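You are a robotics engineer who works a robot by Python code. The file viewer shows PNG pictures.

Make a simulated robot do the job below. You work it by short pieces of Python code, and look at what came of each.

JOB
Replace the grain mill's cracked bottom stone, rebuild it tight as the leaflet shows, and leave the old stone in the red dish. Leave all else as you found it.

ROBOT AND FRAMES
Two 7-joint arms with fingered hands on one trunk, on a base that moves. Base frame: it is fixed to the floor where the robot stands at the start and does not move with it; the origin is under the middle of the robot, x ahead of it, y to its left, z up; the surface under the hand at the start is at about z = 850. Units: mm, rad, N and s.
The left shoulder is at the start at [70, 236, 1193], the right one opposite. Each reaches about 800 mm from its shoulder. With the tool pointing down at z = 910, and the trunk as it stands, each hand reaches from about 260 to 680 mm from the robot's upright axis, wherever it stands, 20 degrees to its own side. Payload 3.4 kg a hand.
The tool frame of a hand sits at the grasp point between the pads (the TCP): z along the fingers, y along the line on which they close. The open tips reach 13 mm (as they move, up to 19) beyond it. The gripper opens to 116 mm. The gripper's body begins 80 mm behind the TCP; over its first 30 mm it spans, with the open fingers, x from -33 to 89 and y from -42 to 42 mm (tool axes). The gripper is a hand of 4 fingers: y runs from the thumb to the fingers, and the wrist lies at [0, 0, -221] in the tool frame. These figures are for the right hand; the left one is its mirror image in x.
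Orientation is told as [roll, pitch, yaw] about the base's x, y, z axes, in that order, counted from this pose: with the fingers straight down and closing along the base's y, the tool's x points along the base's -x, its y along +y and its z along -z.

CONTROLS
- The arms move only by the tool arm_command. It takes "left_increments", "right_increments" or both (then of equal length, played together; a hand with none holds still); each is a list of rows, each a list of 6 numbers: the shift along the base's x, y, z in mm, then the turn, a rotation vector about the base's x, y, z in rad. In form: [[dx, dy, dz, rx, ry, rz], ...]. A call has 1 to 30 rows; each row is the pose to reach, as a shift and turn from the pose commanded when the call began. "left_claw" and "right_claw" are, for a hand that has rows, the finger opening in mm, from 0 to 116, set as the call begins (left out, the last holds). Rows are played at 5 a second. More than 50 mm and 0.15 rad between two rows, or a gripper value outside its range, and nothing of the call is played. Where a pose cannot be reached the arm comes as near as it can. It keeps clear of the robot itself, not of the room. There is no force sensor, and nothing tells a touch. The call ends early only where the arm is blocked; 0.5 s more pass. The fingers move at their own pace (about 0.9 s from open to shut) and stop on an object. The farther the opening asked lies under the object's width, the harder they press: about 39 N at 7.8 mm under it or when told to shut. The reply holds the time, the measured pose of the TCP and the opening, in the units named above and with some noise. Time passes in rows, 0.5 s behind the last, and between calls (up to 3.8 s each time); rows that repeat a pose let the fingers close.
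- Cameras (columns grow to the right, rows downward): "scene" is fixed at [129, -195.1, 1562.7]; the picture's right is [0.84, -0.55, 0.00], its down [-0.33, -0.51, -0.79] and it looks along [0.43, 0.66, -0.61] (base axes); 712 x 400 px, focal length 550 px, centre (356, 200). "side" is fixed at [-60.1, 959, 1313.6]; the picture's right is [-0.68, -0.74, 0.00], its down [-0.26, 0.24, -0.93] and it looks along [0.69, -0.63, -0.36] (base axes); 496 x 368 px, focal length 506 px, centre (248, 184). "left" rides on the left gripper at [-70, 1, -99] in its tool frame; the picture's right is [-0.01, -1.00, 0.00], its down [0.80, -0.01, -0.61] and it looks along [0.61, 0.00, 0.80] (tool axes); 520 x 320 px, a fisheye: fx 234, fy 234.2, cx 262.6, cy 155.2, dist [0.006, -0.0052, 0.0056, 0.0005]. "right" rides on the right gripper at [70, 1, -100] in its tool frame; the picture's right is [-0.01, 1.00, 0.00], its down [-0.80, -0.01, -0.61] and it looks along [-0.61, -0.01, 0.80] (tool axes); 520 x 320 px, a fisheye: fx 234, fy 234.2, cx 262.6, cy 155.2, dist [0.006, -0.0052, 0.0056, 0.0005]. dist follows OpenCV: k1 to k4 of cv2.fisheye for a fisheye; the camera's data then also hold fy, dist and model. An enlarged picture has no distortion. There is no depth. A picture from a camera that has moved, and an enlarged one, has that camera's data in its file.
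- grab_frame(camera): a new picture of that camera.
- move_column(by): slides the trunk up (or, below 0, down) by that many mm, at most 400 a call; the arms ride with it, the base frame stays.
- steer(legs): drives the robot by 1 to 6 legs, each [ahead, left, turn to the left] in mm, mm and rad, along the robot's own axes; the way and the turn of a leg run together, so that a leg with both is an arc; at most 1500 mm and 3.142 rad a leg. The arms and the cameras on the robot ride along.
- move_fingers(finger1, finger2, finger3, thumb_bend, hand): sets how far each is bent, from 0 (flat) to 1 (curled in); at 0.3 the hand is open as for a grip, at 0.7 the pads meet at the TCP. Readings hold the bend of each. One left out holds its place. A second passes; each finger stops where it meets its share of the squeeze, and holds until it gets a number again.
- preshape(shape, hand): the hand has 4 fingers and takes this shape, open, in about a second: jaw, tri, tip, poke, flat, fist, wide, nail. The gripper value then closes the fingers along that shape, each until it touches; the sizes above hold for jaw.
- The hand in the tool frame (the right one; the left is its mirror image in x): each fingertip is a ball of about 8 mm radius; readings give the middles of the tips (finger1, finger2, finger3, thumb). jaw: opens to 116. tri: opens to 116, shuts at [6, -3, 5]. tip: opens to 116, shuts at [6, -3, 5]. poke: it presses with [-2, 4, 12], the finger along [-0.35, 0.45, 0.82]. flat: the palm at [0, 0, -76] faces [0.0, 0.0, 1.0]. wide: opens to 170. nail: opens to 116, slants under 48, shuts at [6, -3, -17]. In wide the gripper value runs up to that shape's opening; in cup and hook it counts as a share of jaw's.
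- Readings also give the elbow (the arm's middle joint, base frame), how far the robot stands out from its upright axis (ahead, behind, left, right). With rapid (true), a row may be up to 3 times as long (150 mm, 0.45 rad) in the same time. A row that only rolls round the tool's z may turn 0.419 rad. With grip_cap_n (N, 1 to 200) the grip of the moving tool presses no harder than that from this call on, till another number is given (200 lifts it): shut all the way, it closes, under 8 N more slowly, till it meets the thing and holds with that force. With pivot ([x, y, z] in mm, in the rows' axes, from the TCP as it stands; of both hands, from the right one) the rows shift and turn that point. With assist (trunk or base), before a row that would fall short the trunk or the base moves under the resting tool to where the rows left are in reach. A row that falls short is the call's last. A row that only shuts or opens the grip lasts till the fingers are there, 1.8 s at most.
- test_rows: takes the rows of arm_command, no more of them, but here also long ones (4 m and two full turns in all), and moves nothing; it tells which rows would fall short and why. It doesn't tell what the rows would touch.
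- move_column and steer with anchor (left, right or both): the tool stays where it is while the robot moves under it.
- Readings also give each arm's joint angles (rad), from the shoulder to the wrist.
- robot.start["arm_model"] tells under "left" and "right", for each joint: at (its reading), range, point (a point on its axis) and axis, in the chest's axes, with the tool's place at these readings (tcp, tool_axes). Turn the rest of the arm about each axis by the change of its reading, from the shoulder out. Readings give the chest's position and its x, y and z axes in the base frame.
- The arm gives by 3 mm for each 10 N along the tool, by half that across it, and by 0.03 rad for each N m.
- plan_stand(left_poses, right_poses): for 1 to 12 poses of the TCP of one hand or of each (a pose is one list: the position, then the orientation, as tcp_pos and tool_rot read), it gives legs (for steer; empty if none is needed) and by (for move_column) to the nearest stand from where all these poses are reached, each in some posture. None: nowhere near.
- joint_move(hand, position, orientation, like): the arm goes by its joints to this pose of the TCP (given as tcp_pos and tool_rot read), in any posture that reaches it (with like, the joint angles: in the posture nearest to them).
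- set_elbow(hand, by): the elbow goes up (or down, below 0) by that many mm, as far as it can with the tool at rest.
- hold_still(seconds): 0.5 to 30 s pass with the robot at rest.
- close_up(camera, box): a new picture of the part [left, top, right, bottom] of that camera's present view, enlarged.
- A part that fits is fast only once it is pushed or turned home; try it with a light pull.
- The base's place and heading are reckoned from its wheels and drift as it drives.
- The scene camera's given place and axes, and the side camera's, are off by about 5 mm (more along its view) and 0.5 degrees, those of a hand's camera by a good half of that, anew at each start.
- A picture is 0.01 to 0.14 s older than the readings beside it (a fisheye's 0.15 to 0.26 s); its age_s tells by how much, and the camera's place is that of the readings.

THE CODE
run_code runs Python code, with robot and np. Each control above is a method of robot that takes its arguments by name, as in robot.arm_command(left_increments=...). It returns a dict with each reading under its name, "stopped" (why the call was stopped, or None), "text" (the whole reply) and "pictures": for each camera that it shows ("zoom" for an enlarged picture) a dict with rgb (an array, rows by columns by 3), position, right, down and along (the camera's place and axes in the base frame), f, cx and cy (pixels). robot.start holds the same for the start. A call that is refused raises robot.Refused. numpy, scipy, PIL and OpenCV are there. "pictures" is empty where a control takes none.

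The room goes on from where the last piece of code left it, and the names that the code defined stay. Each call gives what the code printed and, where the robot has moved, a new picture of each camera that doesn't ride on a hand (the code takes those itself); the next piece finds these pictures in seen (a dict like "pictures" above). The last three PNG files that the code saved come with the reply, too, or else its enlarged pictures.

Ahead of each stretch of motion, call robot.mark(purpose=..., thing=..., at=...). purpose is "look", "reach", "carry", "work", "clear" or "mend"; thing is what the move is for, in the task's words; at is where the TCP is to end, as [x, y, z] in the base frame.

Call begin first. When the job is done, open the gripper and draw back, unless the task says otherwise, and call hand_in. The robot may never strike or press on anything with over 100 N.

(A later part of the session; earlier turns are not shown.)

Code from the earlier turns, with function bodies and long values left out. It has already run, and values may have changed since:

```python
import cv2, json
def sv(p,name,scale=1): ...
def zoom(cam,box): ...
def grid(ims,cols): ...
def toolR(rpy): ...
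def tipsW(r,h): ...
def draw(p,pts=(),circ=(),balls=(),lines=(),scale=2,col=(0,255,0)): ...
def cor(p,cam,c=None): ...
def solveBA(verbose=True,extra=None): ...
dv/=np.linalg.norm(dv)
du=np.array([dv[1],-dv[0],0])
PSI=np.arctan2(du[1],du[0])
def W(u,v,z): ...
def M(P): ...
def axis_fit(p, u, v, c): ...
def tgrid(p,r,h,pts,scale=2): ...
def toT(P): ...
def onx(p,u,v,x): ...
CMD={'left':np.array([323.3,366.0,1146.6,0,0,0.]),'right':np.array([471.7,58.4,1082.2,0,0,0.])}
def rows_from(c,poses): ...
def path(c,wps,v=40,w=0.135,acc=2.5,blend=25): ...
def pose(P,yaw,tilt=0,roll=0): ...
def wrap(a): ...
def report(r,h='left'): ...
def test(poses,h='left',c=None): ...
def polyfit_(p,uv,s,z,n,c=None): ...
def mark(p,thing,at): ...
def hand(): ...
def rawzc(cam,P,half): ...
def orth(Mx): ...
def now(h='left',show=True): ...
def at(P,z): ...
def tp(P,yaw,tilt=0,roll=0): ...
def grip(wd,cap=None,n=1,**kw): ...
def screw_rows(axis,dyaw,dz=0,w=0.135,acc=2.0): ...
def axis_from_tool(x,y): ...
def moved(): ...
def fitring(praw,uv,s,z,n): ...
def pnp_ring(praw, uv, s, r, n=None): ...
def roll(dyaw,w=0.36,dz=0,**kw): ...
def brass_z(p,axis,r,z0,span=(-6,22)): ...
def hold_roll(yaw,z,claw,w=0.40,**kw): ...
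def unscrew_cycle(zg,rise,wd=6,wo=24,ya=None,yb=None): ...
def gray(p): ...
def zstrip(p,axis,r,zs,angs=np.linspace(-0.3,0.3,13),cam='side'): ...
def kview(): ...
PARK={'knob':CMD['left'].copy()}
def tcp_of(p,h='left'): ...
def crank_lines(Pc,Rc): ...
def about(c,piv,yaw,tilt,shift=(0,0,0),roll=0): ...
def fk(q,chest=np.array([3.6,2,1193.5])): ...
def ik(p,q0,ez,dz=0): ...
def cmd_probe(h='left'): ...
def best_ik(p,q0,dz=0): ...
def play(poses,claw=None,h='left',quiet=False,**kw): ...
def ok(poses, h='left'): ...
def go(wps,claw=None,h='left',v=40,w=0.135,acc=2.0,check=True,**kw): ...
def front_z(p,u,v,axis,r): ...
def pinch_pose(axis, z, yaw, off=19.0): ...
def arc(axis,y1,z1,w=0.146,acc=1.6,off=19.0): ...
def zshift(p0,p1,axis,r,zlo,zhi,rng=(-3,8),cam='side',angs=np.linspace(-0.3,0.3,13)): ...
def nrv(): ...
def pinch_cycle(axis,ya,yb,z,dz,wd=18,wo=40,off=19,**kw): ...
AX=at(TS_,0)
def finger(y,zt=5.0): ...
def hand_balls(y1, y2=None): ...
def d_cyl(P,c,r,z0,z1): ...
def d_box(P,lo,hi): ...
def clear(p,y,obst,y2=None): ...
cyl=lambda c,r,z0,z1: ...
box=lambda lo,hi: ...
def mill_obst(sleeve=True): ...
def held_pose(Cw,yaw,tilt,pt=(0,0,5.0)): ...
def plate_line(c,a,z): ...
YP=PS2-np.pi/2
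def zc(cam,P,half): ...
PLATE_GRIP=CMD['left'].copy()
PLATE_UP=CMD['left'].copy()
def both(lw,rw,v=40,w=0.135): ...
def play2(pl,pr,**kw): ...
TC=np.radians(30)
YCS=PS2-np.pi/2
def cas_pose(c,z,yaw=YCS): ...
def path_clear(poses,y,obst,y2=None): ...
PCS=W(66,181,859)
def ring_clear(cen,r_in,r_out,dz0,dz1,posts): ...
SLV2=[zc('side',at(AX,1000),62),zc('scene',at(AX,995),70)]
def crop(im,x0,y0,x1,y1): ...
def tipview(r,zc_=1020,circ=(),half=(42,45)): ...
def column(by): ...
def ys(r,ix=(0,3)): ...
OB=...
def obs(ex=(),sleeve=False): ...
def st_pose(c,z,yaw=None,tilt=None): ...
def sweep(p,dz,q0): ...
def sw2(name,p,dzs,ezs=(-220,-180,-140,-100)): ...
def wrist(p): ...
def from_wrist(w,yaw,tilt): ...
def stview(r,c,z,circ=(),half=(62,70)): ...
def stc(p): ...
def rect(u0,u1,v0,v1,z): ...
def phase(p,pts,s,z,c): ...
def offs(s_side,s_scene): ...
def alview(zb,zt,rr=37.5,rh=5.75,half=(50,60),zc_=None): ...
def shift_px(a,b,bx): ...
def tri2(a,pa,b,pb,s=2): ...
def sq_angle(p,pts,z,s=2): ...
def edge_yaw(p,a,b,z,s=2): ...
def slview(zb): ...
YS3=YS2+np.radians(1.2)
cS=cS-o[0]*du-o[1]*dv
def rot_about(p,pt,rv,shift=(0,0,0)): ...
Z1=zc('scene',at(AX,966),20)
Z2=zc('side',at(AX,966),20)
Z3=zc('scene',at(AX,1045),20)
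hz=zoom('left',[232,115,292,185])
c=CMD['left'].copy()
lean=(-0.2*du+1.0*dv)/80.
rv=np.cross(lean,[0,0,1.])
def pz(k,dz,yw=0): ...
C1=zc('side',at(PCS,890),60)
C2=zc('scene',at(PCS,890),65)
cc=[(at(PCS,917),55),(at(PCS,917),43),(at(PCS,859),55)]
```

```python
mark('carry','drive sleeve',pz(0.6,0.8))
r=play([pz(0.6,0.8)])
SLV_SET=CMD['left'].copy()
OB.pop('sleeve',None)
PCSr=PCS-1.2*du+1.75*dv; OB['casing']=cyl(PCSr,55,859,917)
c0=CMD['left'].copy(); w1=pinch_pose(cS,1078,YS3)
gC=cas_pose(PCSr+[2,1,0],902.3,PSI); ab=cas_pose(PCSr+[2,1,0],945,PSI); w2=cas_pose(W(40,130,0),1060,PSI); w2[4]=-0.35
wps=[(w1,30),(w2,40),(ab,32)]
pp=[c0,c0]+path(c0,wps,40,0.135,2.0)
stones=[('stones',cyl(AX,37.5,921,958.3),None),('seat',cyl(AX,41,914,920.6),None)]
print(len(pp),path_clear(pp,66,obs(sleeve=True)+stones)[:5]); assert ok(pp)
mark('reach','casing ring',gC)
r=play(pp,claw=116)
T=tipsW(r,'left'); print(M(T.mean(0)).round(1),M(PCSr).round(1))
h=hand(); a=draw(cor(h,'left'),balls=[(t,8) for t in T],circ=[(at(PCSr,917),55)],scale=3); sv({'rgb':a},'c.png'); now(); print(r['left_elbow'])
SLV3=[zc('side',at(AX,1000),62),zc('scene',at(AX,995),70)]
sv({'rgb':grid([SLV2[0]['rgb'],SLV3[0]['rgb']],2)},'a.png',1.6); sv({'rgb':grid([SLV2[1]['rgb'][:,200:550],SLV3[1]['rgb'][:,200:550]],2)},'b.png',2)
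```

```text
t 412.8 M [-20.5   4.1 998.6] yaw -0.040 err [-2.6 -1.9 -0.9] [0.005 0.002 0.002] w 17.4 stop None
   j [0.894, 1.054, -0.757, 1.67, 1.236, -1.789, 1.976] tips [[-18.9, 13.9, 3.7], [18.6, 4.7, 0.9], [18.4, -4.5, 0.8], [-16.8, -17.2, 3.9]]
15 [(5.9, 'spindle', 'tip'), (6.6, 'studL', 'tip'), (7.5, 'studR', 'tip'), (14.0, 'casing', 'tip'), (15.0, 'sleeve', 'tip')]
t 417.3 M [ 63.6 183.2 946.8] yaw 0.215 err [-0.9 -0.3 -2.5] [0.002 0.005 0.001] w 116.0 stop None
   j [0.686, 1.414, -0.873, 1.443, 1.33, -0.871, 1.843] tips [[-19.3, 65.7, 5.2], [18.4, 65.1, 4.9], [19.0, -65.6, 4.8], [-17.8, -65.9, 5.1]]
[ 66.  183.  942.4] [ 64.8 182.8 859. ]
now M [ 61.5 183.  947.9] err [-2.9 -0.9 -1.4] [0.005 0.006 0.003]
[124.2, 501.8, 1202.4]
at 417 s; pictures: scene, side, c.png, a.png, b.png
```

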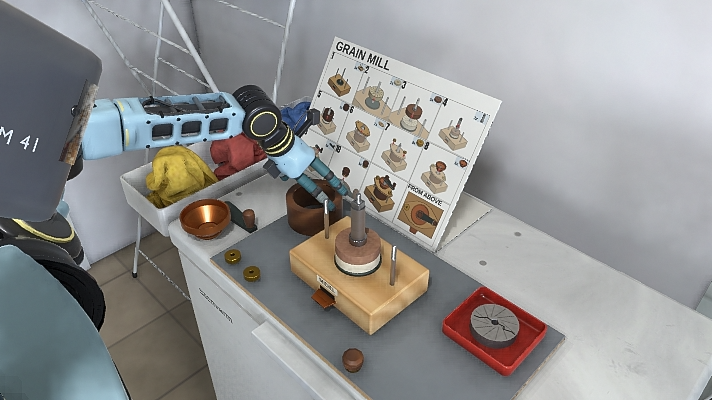

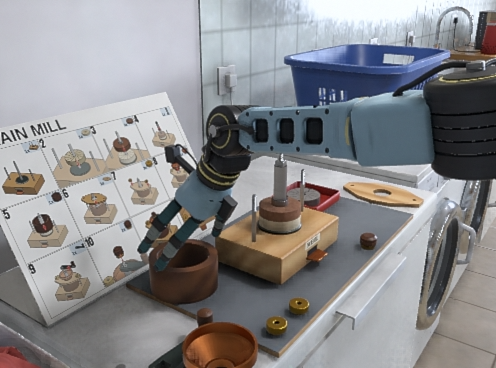

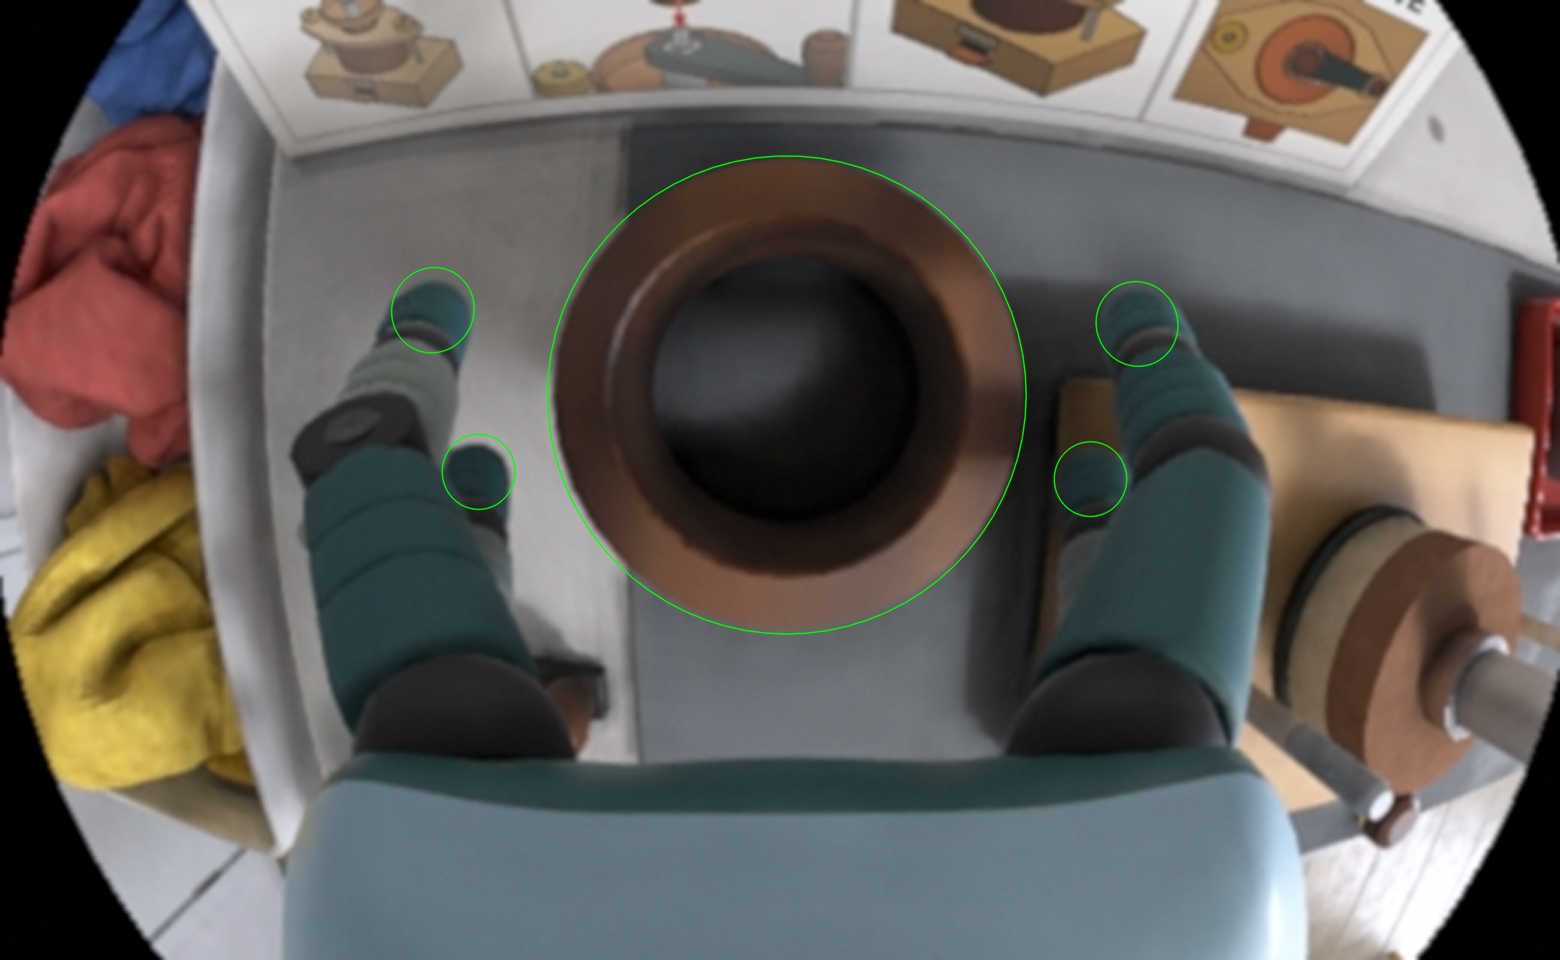

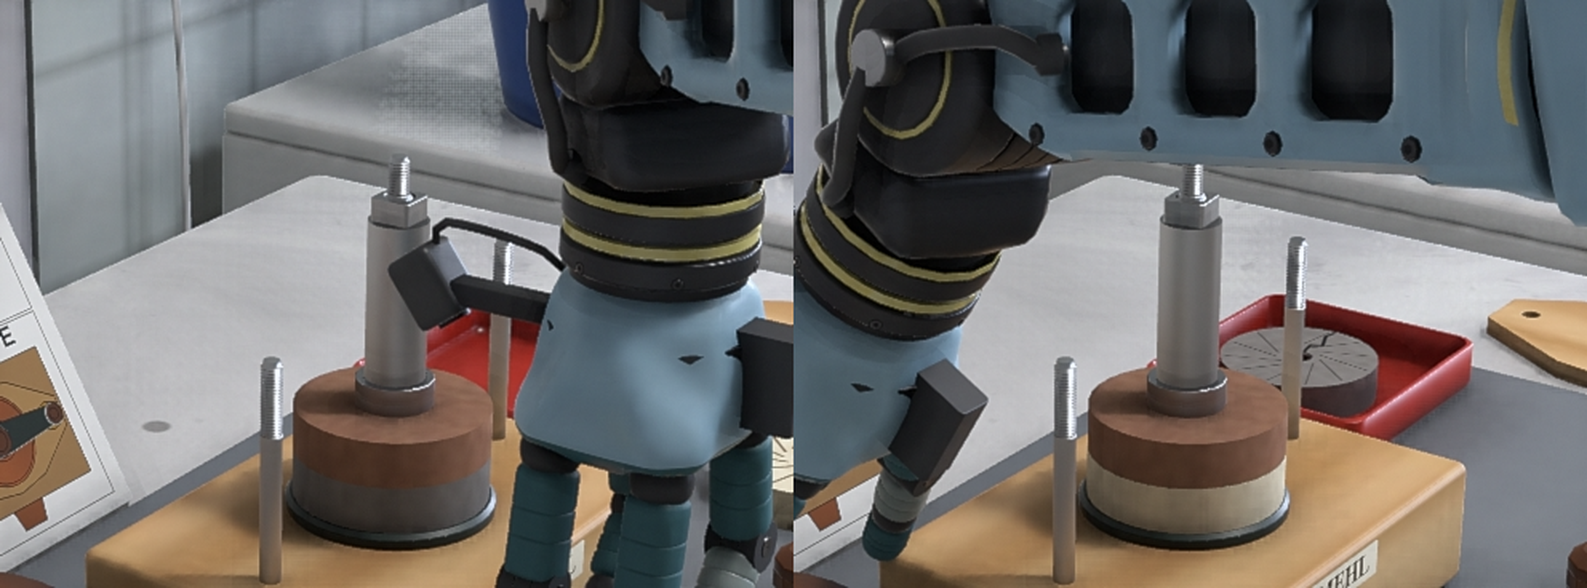

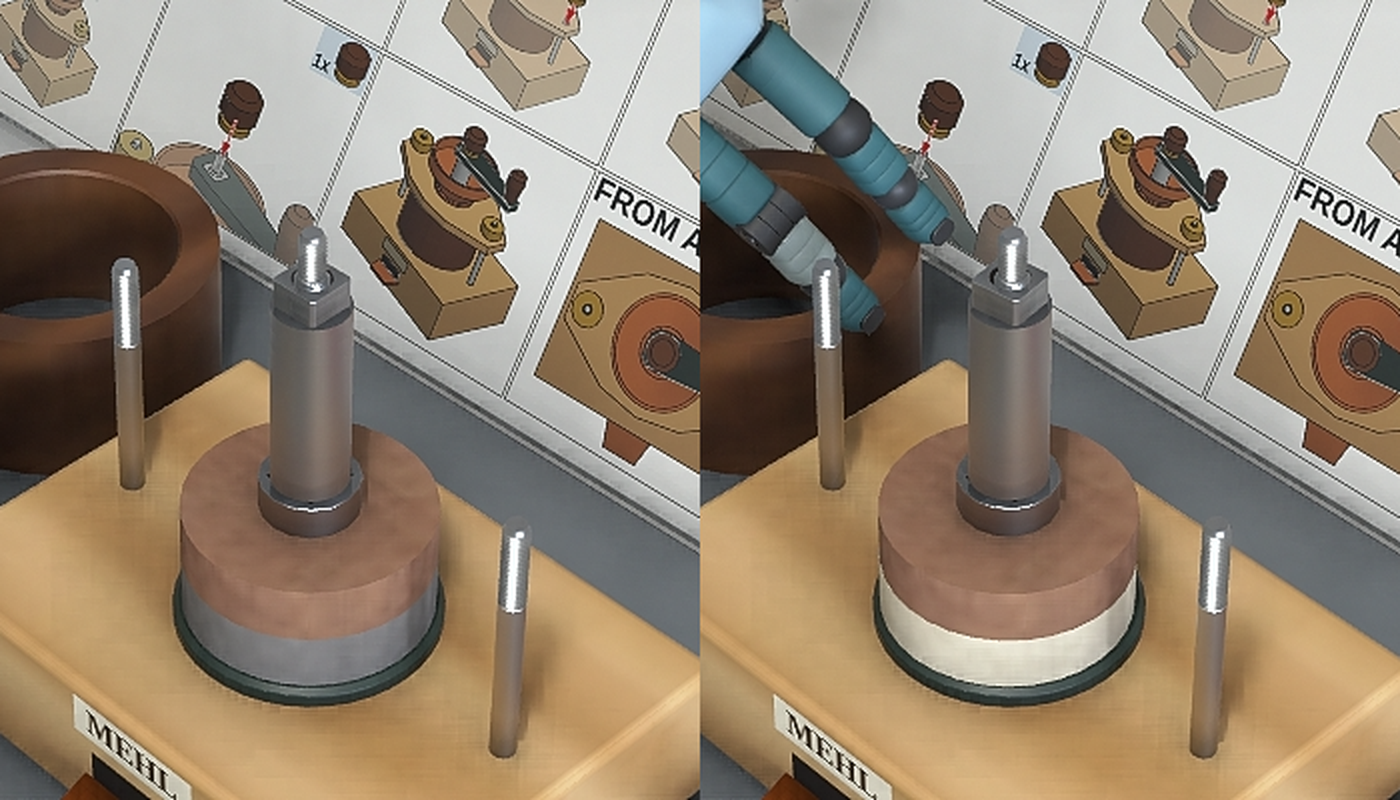

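```python
gC=cas_pose(PCSr+[2,1,0],903,PSI)
print(clear(gC,66,obs(['casing'],sleeve=True))[:3])
r=go([(gC,16)])
r=play([gC]*4,claw=0,grip_cap_n=28)
HC0=hand(); t=np.array(r['left_fingertips']); print(t[:,1]); assert 54<(t[0,1]-t[3,1])/2<59.5
CAS_PICK=CMD['left'].copy()
mark('carry','casing ring',cas_pose(AX,957))
r=column(165)
HC1=hand()
sv({'rgb':grid([draw(x,scale=1.5) for x in (HC0,HC1)],2)},'c.png'); now()
```

```text
[(9.3, 'base', 'tip'), (26.5, 'mat', 'tip'), (44.1, 'studL', 'prox')]
t 418.8 M [ 62.2 183.5 906.2] yaw 0.215 err [-2.3 -0.3 -1.1] [0.002 0.005 0.001] w 116.0 stop None
   j [0.634, 1.358, -0.899, 1.384, 1.299, -0.785, 1.843] tips [[-19.3, 65.7, 5.2], [18.4, 65.1, 4.9], [19.0, -65.6, 4.8], [-17.8, -65.9, 5.1]]
t 420.5 M [ 62.3 182.9 906.6] yaw 0.215 err [-2.1 -0.8 -0.7] [0.003 0.006 0.003] w 102.7 stop None
   j [0.635, 1.356, -0.897, 1.382, 1.299, -0.791, 1.843] tips [[-19.0, 57.8, 5.1], [18.4, 56.2, 4.7], [19.3, -55.6, 6.3], [-18.5, -57.5, 5.2]]
[ 57.8  56.2 -55.6 -57.5]
t 423.4 M [  62.2  181.9 1070. ] yaw 0.215 err [-2.  -1.8 -2.3] [0.003 0.006 0.003] w 102.7 stop None
   j [0.62, 1.356, -0.887, 1.384, 1.295, -0.784, 1.845] tips [[-19.0, 57.8, 5.1], [18.4, 56.2, 4.7], [19.3, -55.6, 6.3], [-18.5, -57.5, 5.2]]
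   chest [2.5, 0.1, 1406.4] travel [-912.0, 28.0]
now M [  61.6  183.  1070.1] err [-2.7 -0.9 -2.3] [0.005 0.006 0.001]
at 423 s; pictures: scene, side, c.png
```

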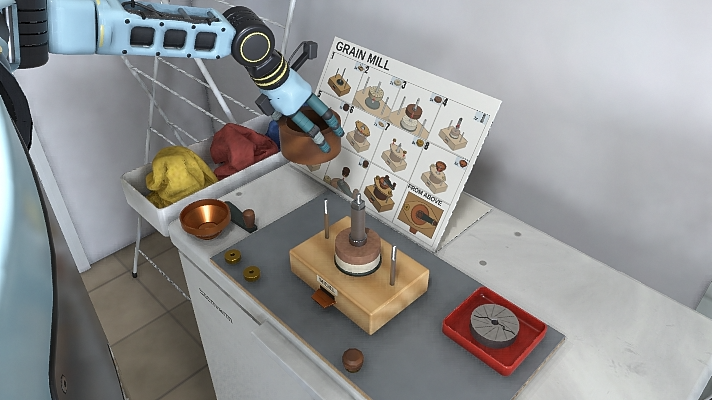

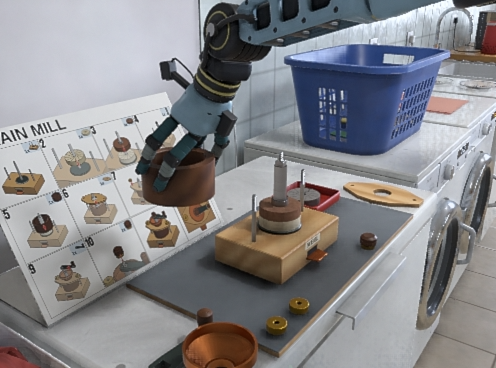

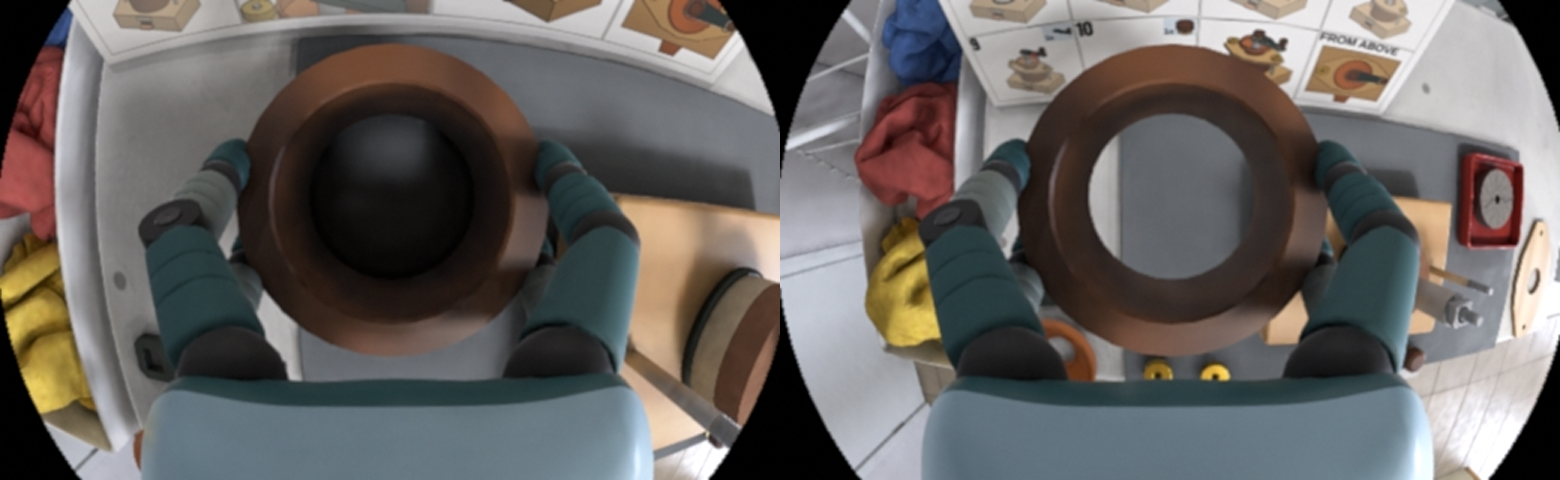

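```python
cC=AX+np.array([2.3,1.2,0])
w1=cas_pose(W(50,135,0),1112,PSI-0.35); w2=cas_pose(cC+15*dv,1122,YCS+0.12); tgt=cas_pose(cC,1118,YCS)
wps=[(w1,30),(w2,32),(tgt,14)]
pp=path(CMD['left'],wps,40,0.135,2.0)
def cc_(p): return p[:3]+toolR(p[3:])@np.array([0,0,5.])
print([M(cc_(p)).round(0).tolist() for p in pp]); assert ok(pp)
print(path_clear([tgt-[0,0,k,0,0,0] for k in range(0,162,10)],57,mill_obst(True))[:4])
r=play(pp); print(r['left_elbow'])
r=column(-110)
def casview(zb,half=(62,72)):
    Q=[zc('side',at(AX,zb+15),half[0]),zc('scene',at(AX,zb+15),half[1])]
    cc=[(at(AX,zb),55),(at(AX,zb+58),55)]
    sv({'rgb':draw(Q[0],circ=cc,scale=2)},'a.png'); sv({'rgb':draw(Q[1],circ=cc,scale=2)},'b.png'); return Q
Q=casview(965)
HC2=hand(); sv(HC2,'c.png',2); now()
```

```text
[[66.0, 179.0, 1072.0], [61.0, 167.0, 1083.0], [55.0, 150.0, 1098.0], [49.0, 134.0, 1109.0], [44.0, 119.0, 1113.0], [38.0, 106.0, 1114.0], [33.0, 92.0, 1116.0], [27.0, 79.0, 1117.0], [21.0, 65.0, 1118.0], [16.0, 51.0, 1119.0], [10.0, 38.0, 1120.0], [5.0, 24.0, 1121.0], [1.0, 11.0, 1120.0], [0.0, 3.0, 1119.0], [0.0, -0.0, 1118.0]]
[(10.0, 'sleeve', 'body'), (12.0, 'spindle', 'body'), (17.0, 'studL', 'box'), (26.5, 'base', 'tip')]
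t 426.9 M [  -1.8    0.5 1122.8] yaw -1.375 err [-1.7 -2.1  0.5] [ 0.005 -0.003  0.003] w 102.7 stop None
   j [0.785, 1.141, -0.775, 1.365, 1.766, -1.415, 0.253] tips [[-19.0, 57.8, 5.1], [19.3, 57.1, 5.7], [19.3, -55.6, 6.3], [-18.5, -57.5, 5.2]]
[177.8, 476.2, 1326.1]
t 429.0 M [  -2.     1.5 1013.5] yaw -1.375 err [-2.1 -1.2  1.2] [ 0.005 -0.003  0.003] w 102.8 stop None
   j [0.824, 1.157, -0.836, 1.363, 1.792, -1.395, 0.248] tips [[-19.0, 57.8, 5.1], [19.3, 57.1, 5.7], [19.3, -55.6, 6.3], [-18.5, -57.5, 5.2]]
   chest [2.7, 0.5, 1296.0] travel [-802.0, 138.0]
now M [  -2.9    3.  1012.3] err [-3.3  0.2  0. ] [ 0.005 -0.005  0.002]
at 429 s; pictures: scene, side, a.png, b.png, c.png
```

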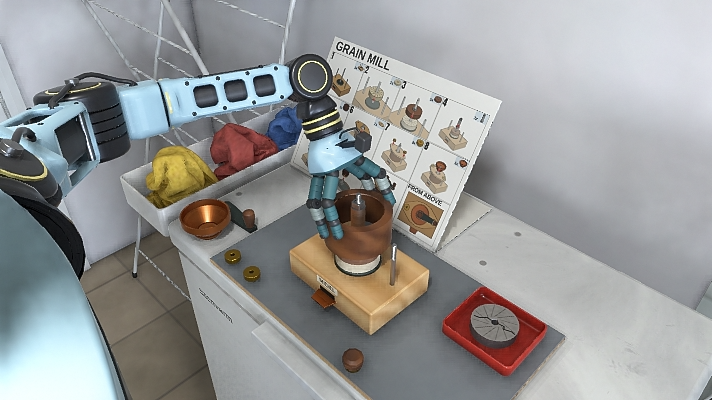

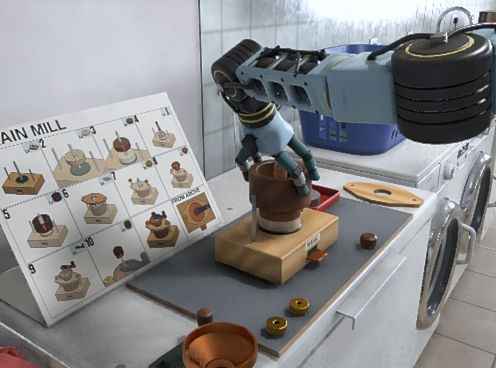

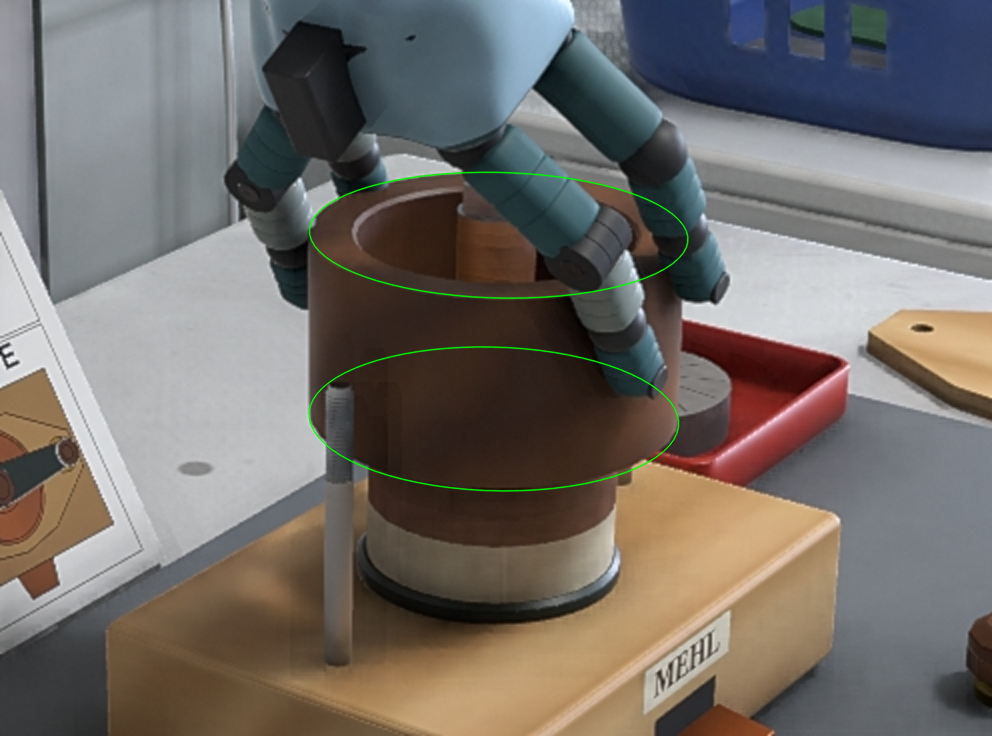

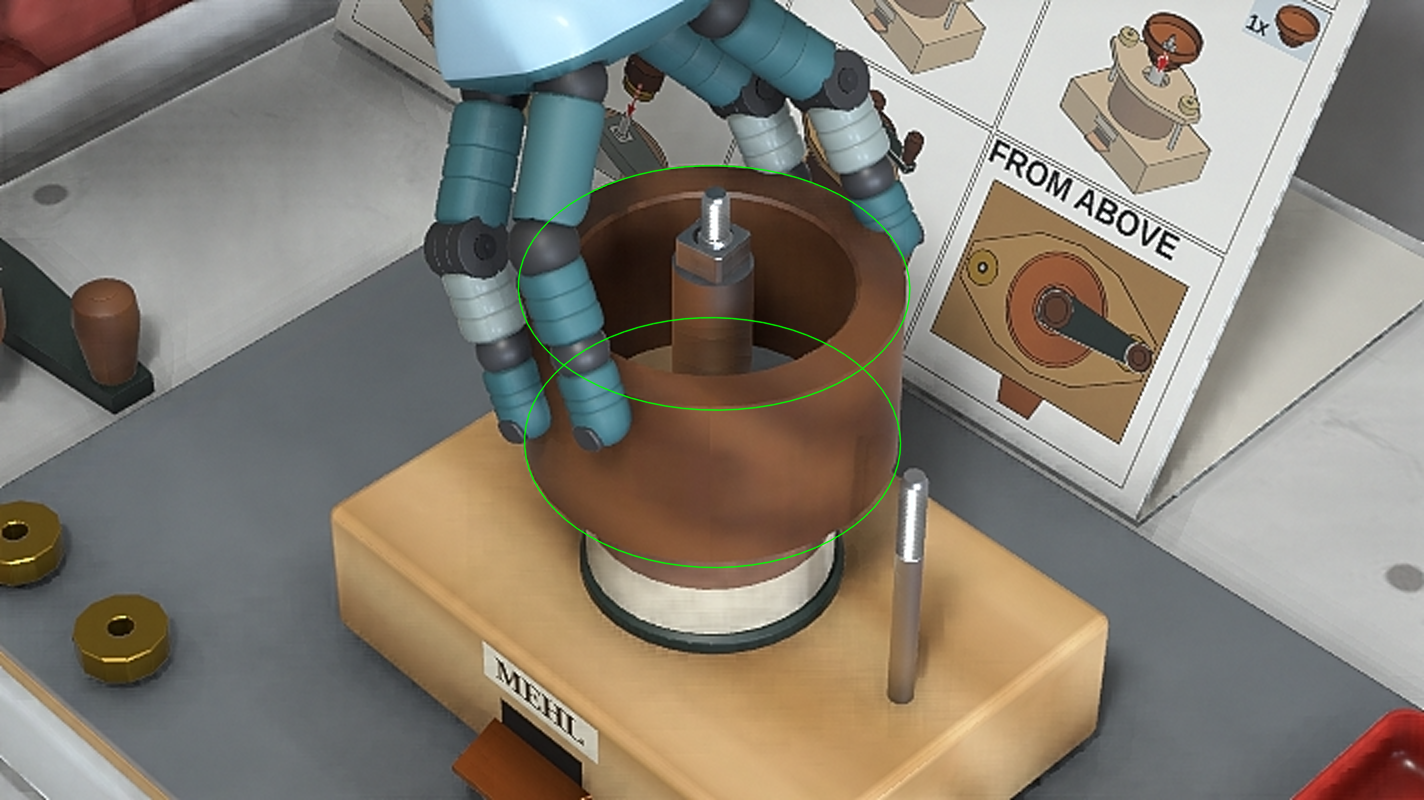

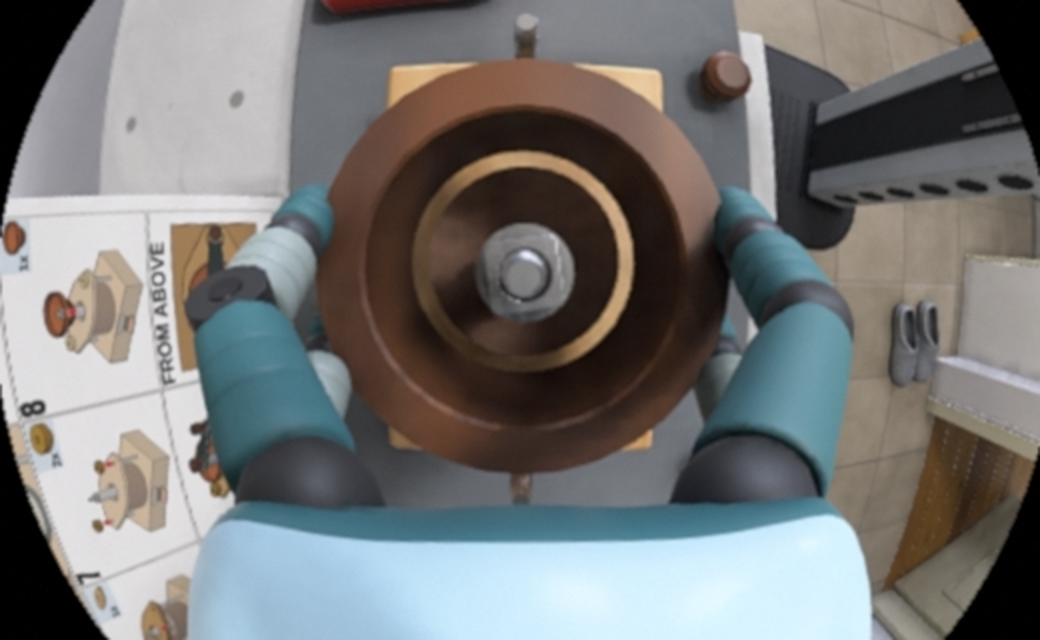

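```python
r=column(-40)
Q=[zc('side',at(AX,925),50),zc('scene',at(AX,925),50)]
cc=[(at(AX,925),55),(at(AX,914),55),(at(AX,914),41)]
sv({'rgb':draw(Q[0],circ=cc,scale=2)},'a.png'); sv({'rgb':draw(Q[1],circ=cc,scale=2)},'b.png')
sv(zoom('left',[182,55,342,215]),'c.png',2); now()
```

```text
t 430.3 M [ -0.5   1.9 973.6] yaw -1.375 err [-0.7 -0.5  1.3] [ 0.005 -0.003  0.003] w 102.8 stop None
   j [0.815, 1.152, -0.82, 1.361, 1.785, -1.4, 0.25] tips [[-19.0, 57.8, 5.1], [19.3, 57.1, 5.7], [19.3, -55.6, 6.3], [-18.5, -57.5, 5.2]]
   chest [1.2, 0.2, 1256.0] travel [-762.0, 178.0]
now M [ -2.4   2.8 973.1] err [-2.8  0.   0.7] [ 0.006 -0.004  0.002]
at 430 s; pictures: scene, side, a.png, b.png, c.png
```

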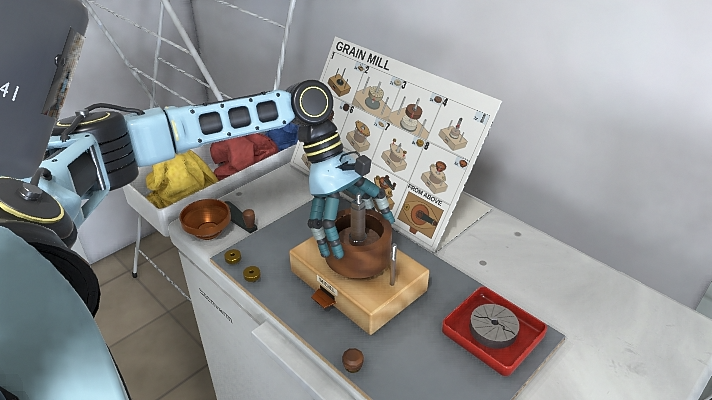

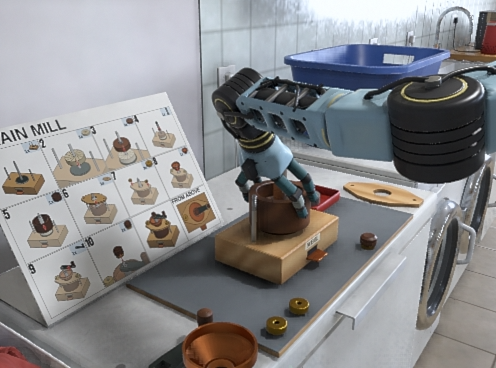

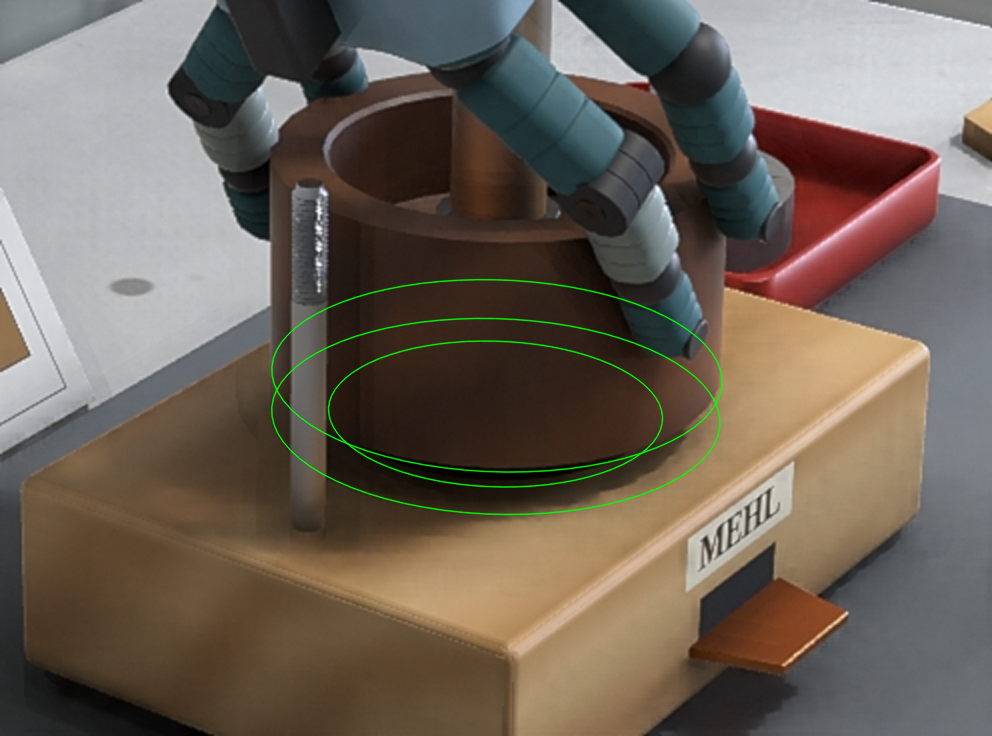

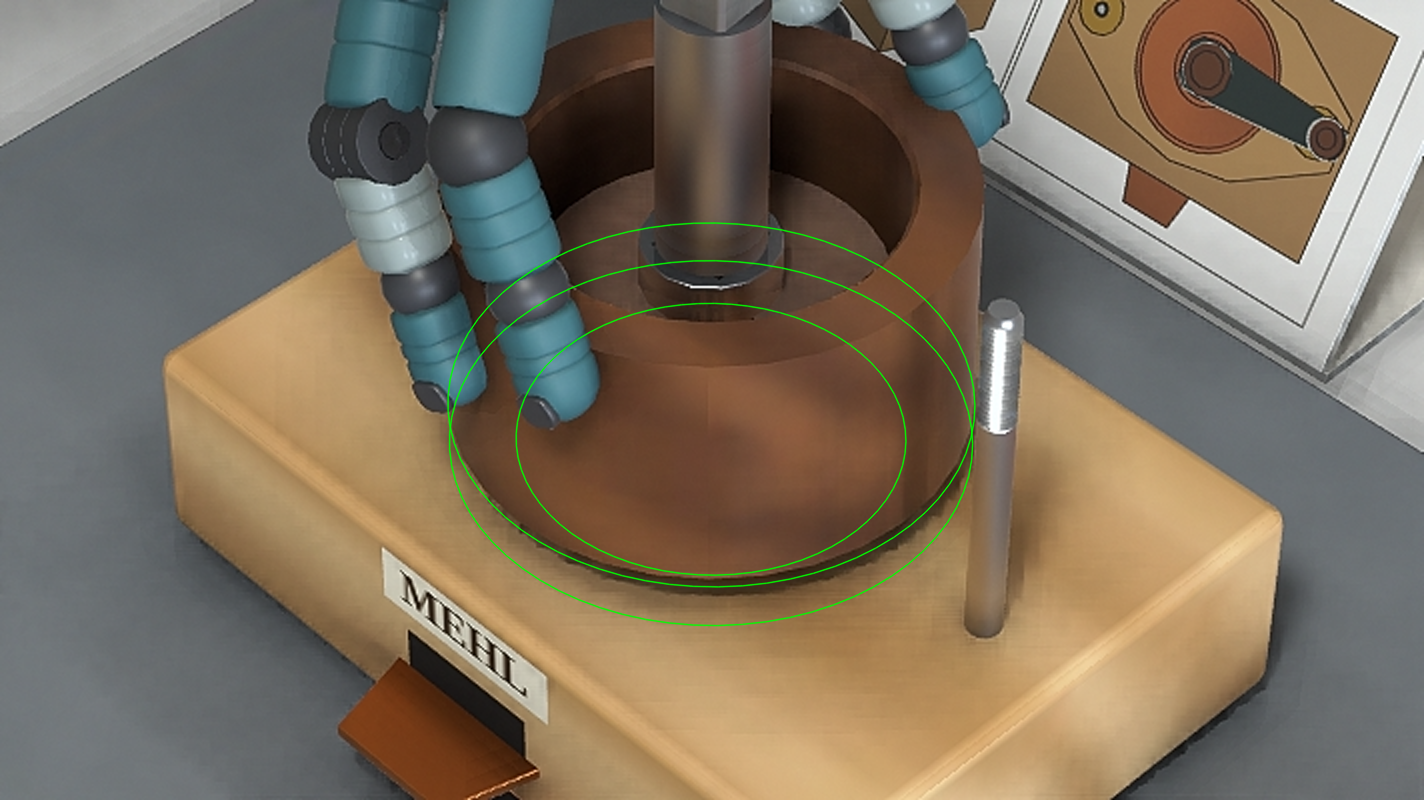

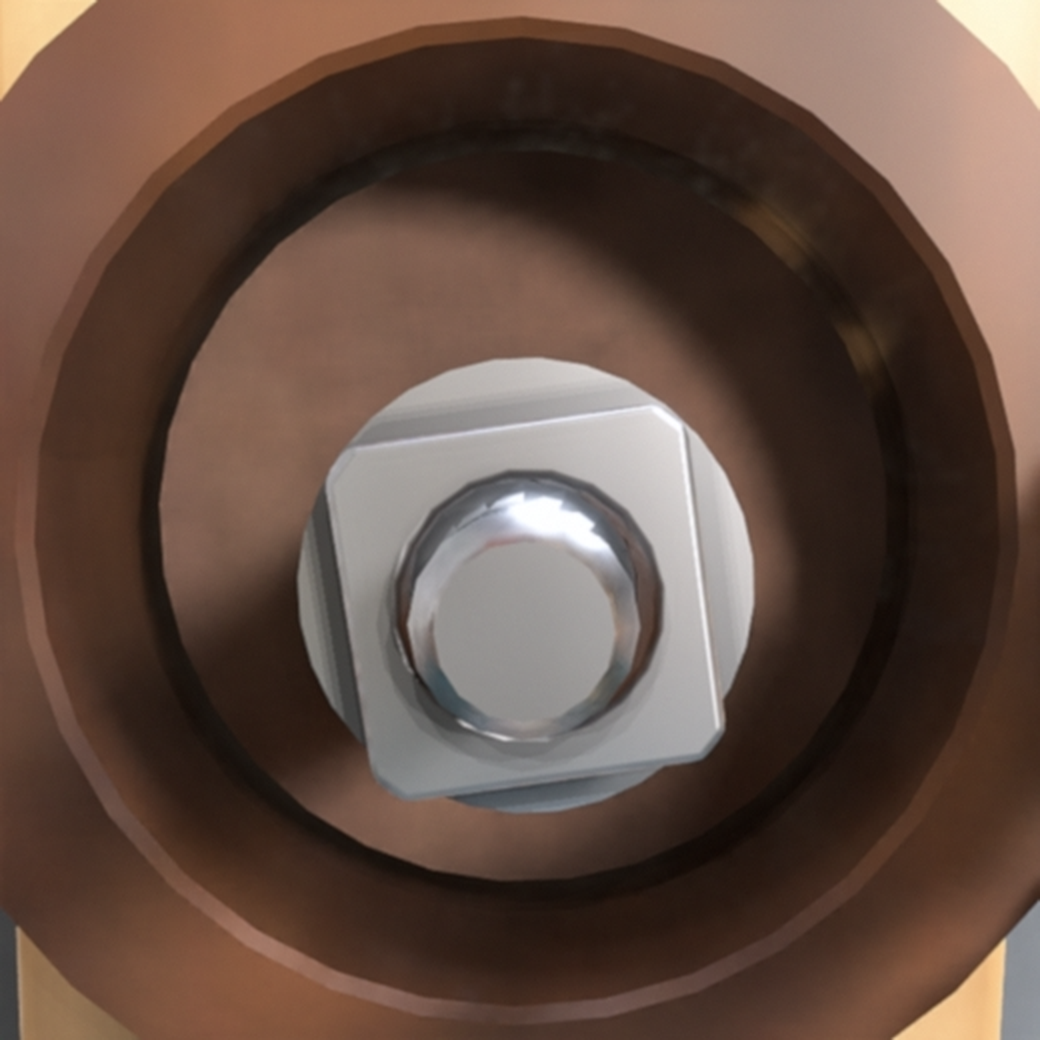

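```python
SQ=np.radians(18.8)
c=CMD['left'].copy(); c[:3]+=0.3*du+0.7*dv
r=play([c-[0,0,k,0,0,0] for k in (1.5,5,8.5,11.5,12.8)])
Q=[zc('side',at(AX,935),50),zc('scene',at(AX,935),50)]
cc=[(at(AX,972),55),(at(AX,914),55)]
sv({'rgb':draw(Q[0],circ=cc,scale=2)},'a.png'); sv({'rgb':draw(Q[1],circ=cc,scale=2)},'b.png'); now()
PLc=W(-45,-394,0)
sv(zc('side',at(PLc,860),80),'c.png',2); print(PARK['plate'],PLATE_GRIP,PLATE_UP,YP)
```

```text
t 431.9 M [ -2.5  -0.  962.1] yaw -1.375 err [-2.5 -3.5  2.6] [ 0.007 -0.003  0.003] w 102.8 stop None
   j [0.799, 1.141, -0.826, 1.347, 1.778, -1.382, 0.232] tips [[-19.0, 57.8, 5.1], [19.3, 57.1, 5.7], [19.3, -55.6, 6.3], [-18.2, -56.9, 6.4]]
now M [ -2.6   2.9 962.3] err [-3.1 -0.7  2.7] [ 0.007 -0.005  0.001]
[549.619 -28.337 864.8     0.      0.     -2.945] [506.93  364.922 984.6     0.      0.     -1.375] [ 507.614  365.072 1082.       0.       0.      -1.375] -1.374662118445601
at 432 s; pictures: scene, side, a.png, b.png, c.png
```

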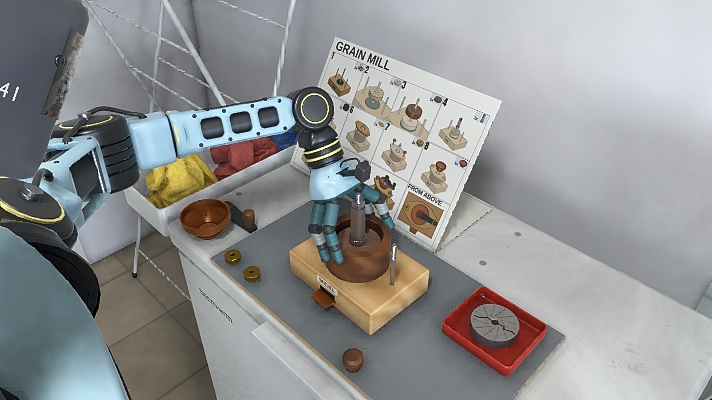

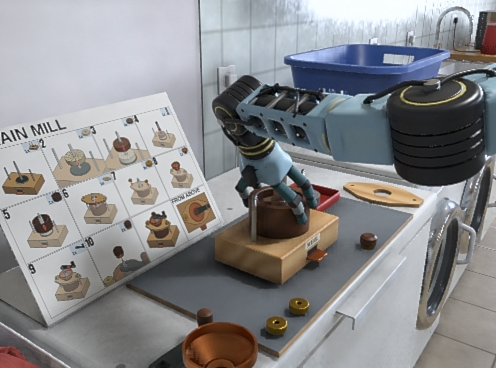

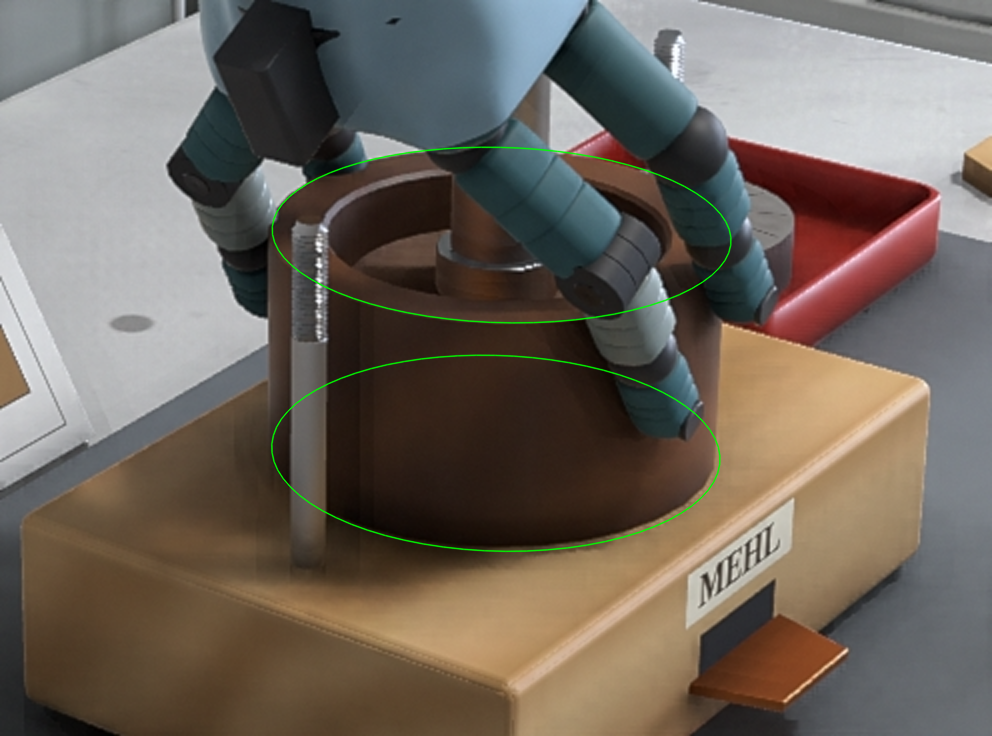

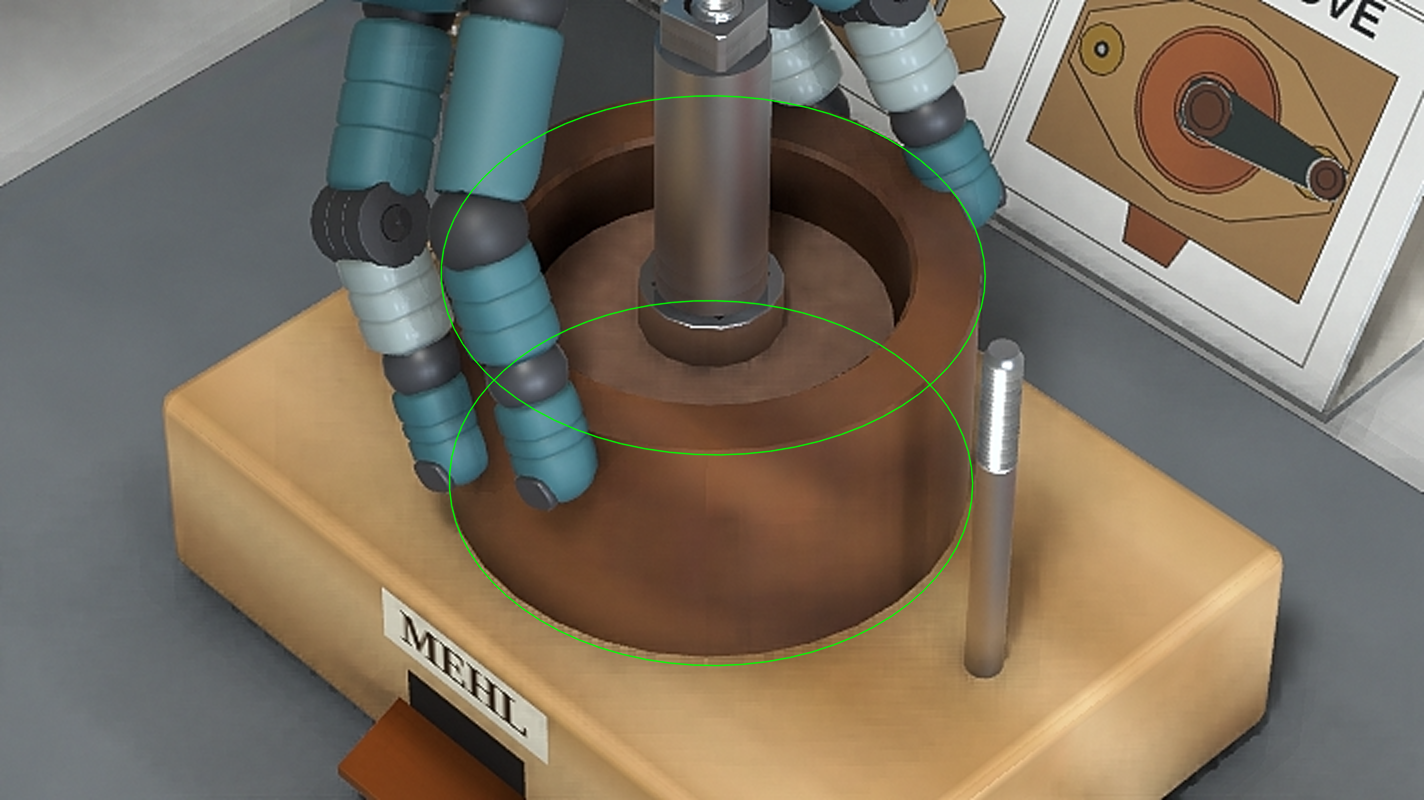

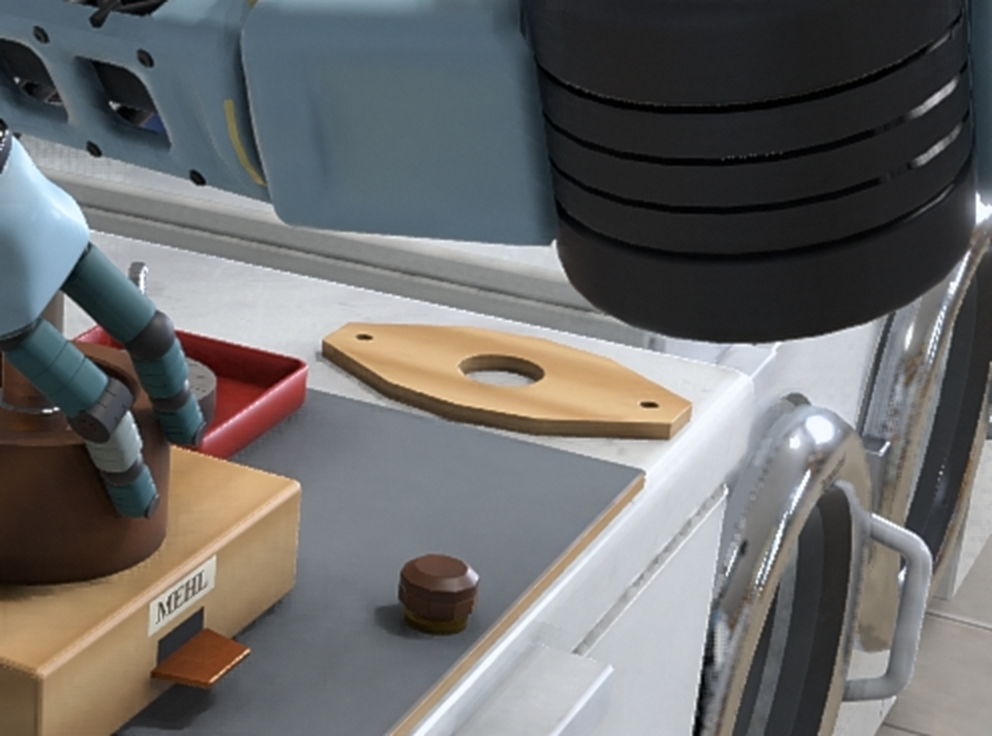

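```python
CAS_SET=CMD['left'].copy(); c0=CAS_SET
OB['casing']=cyl(AX,55,914,972)
w1=c0.copy(); w1[2]=1062
w2=pose(W(-10,-110,1085),YCS-0.35,0.25); w3=pose(W(-40,-340,990),-2.7)
gP=PARK['plate'].copy(); ab=gP.copy(); ab[2]=897
wps=[(w1,32),(w2,40),(w3,45),(ab,30)]
pp=[c0,c0]+path(c0,wps,40,0.135,2.0)
print(len(pp),path_clear(pp[2:],66,obs(sleeve=True))[:5]); print(ok(pp+[gP]))
mark('reach','cover plate',gP)
r=play(pp,claw=116)
h=hand(); HP0=h; sv(h,'c.png',3); now(); print(r['left_elbow'])
CASV=[zc('side',at(AX,960),62),zc('scene',at(AX,960),70)]; sv(CASV[0],'a.png',2); sv(CASV[1],'b.png',2)
```

```text
22 [(0.3, 'casing', 'mid'), (12.7, 'spindle', 'body'), (14.0, 'sleeve', 'body'), (21.7, 'studL', 'box'), (27.7, 'mat', 'tip')]
True
t 438.4 M [ -47.1 -394.3  896.4] yaw -2.945 err [-2.  -0.8 -0.6] [ 0.001 -0.001 -0.002] w 116.0 stop None
   j [1.199, -0.122, -1.361, 0.717, 1.138, -1.45, -0.55] tips [[-18.7, 65.8, 5.8], [18.9, 66.0, 4.8], [18.2, -65.6, 5.5], [-18.4, -65.8, 5.1]]
now M [ -46.6 -393.6  896. ] err [-1.7  0.  -1. ] [-0.002 -0.001 -0.002]
[320.7, 175.4, 1166.0]
at 438 s; pictures: scene, side, c.png, a.png, b.png
```

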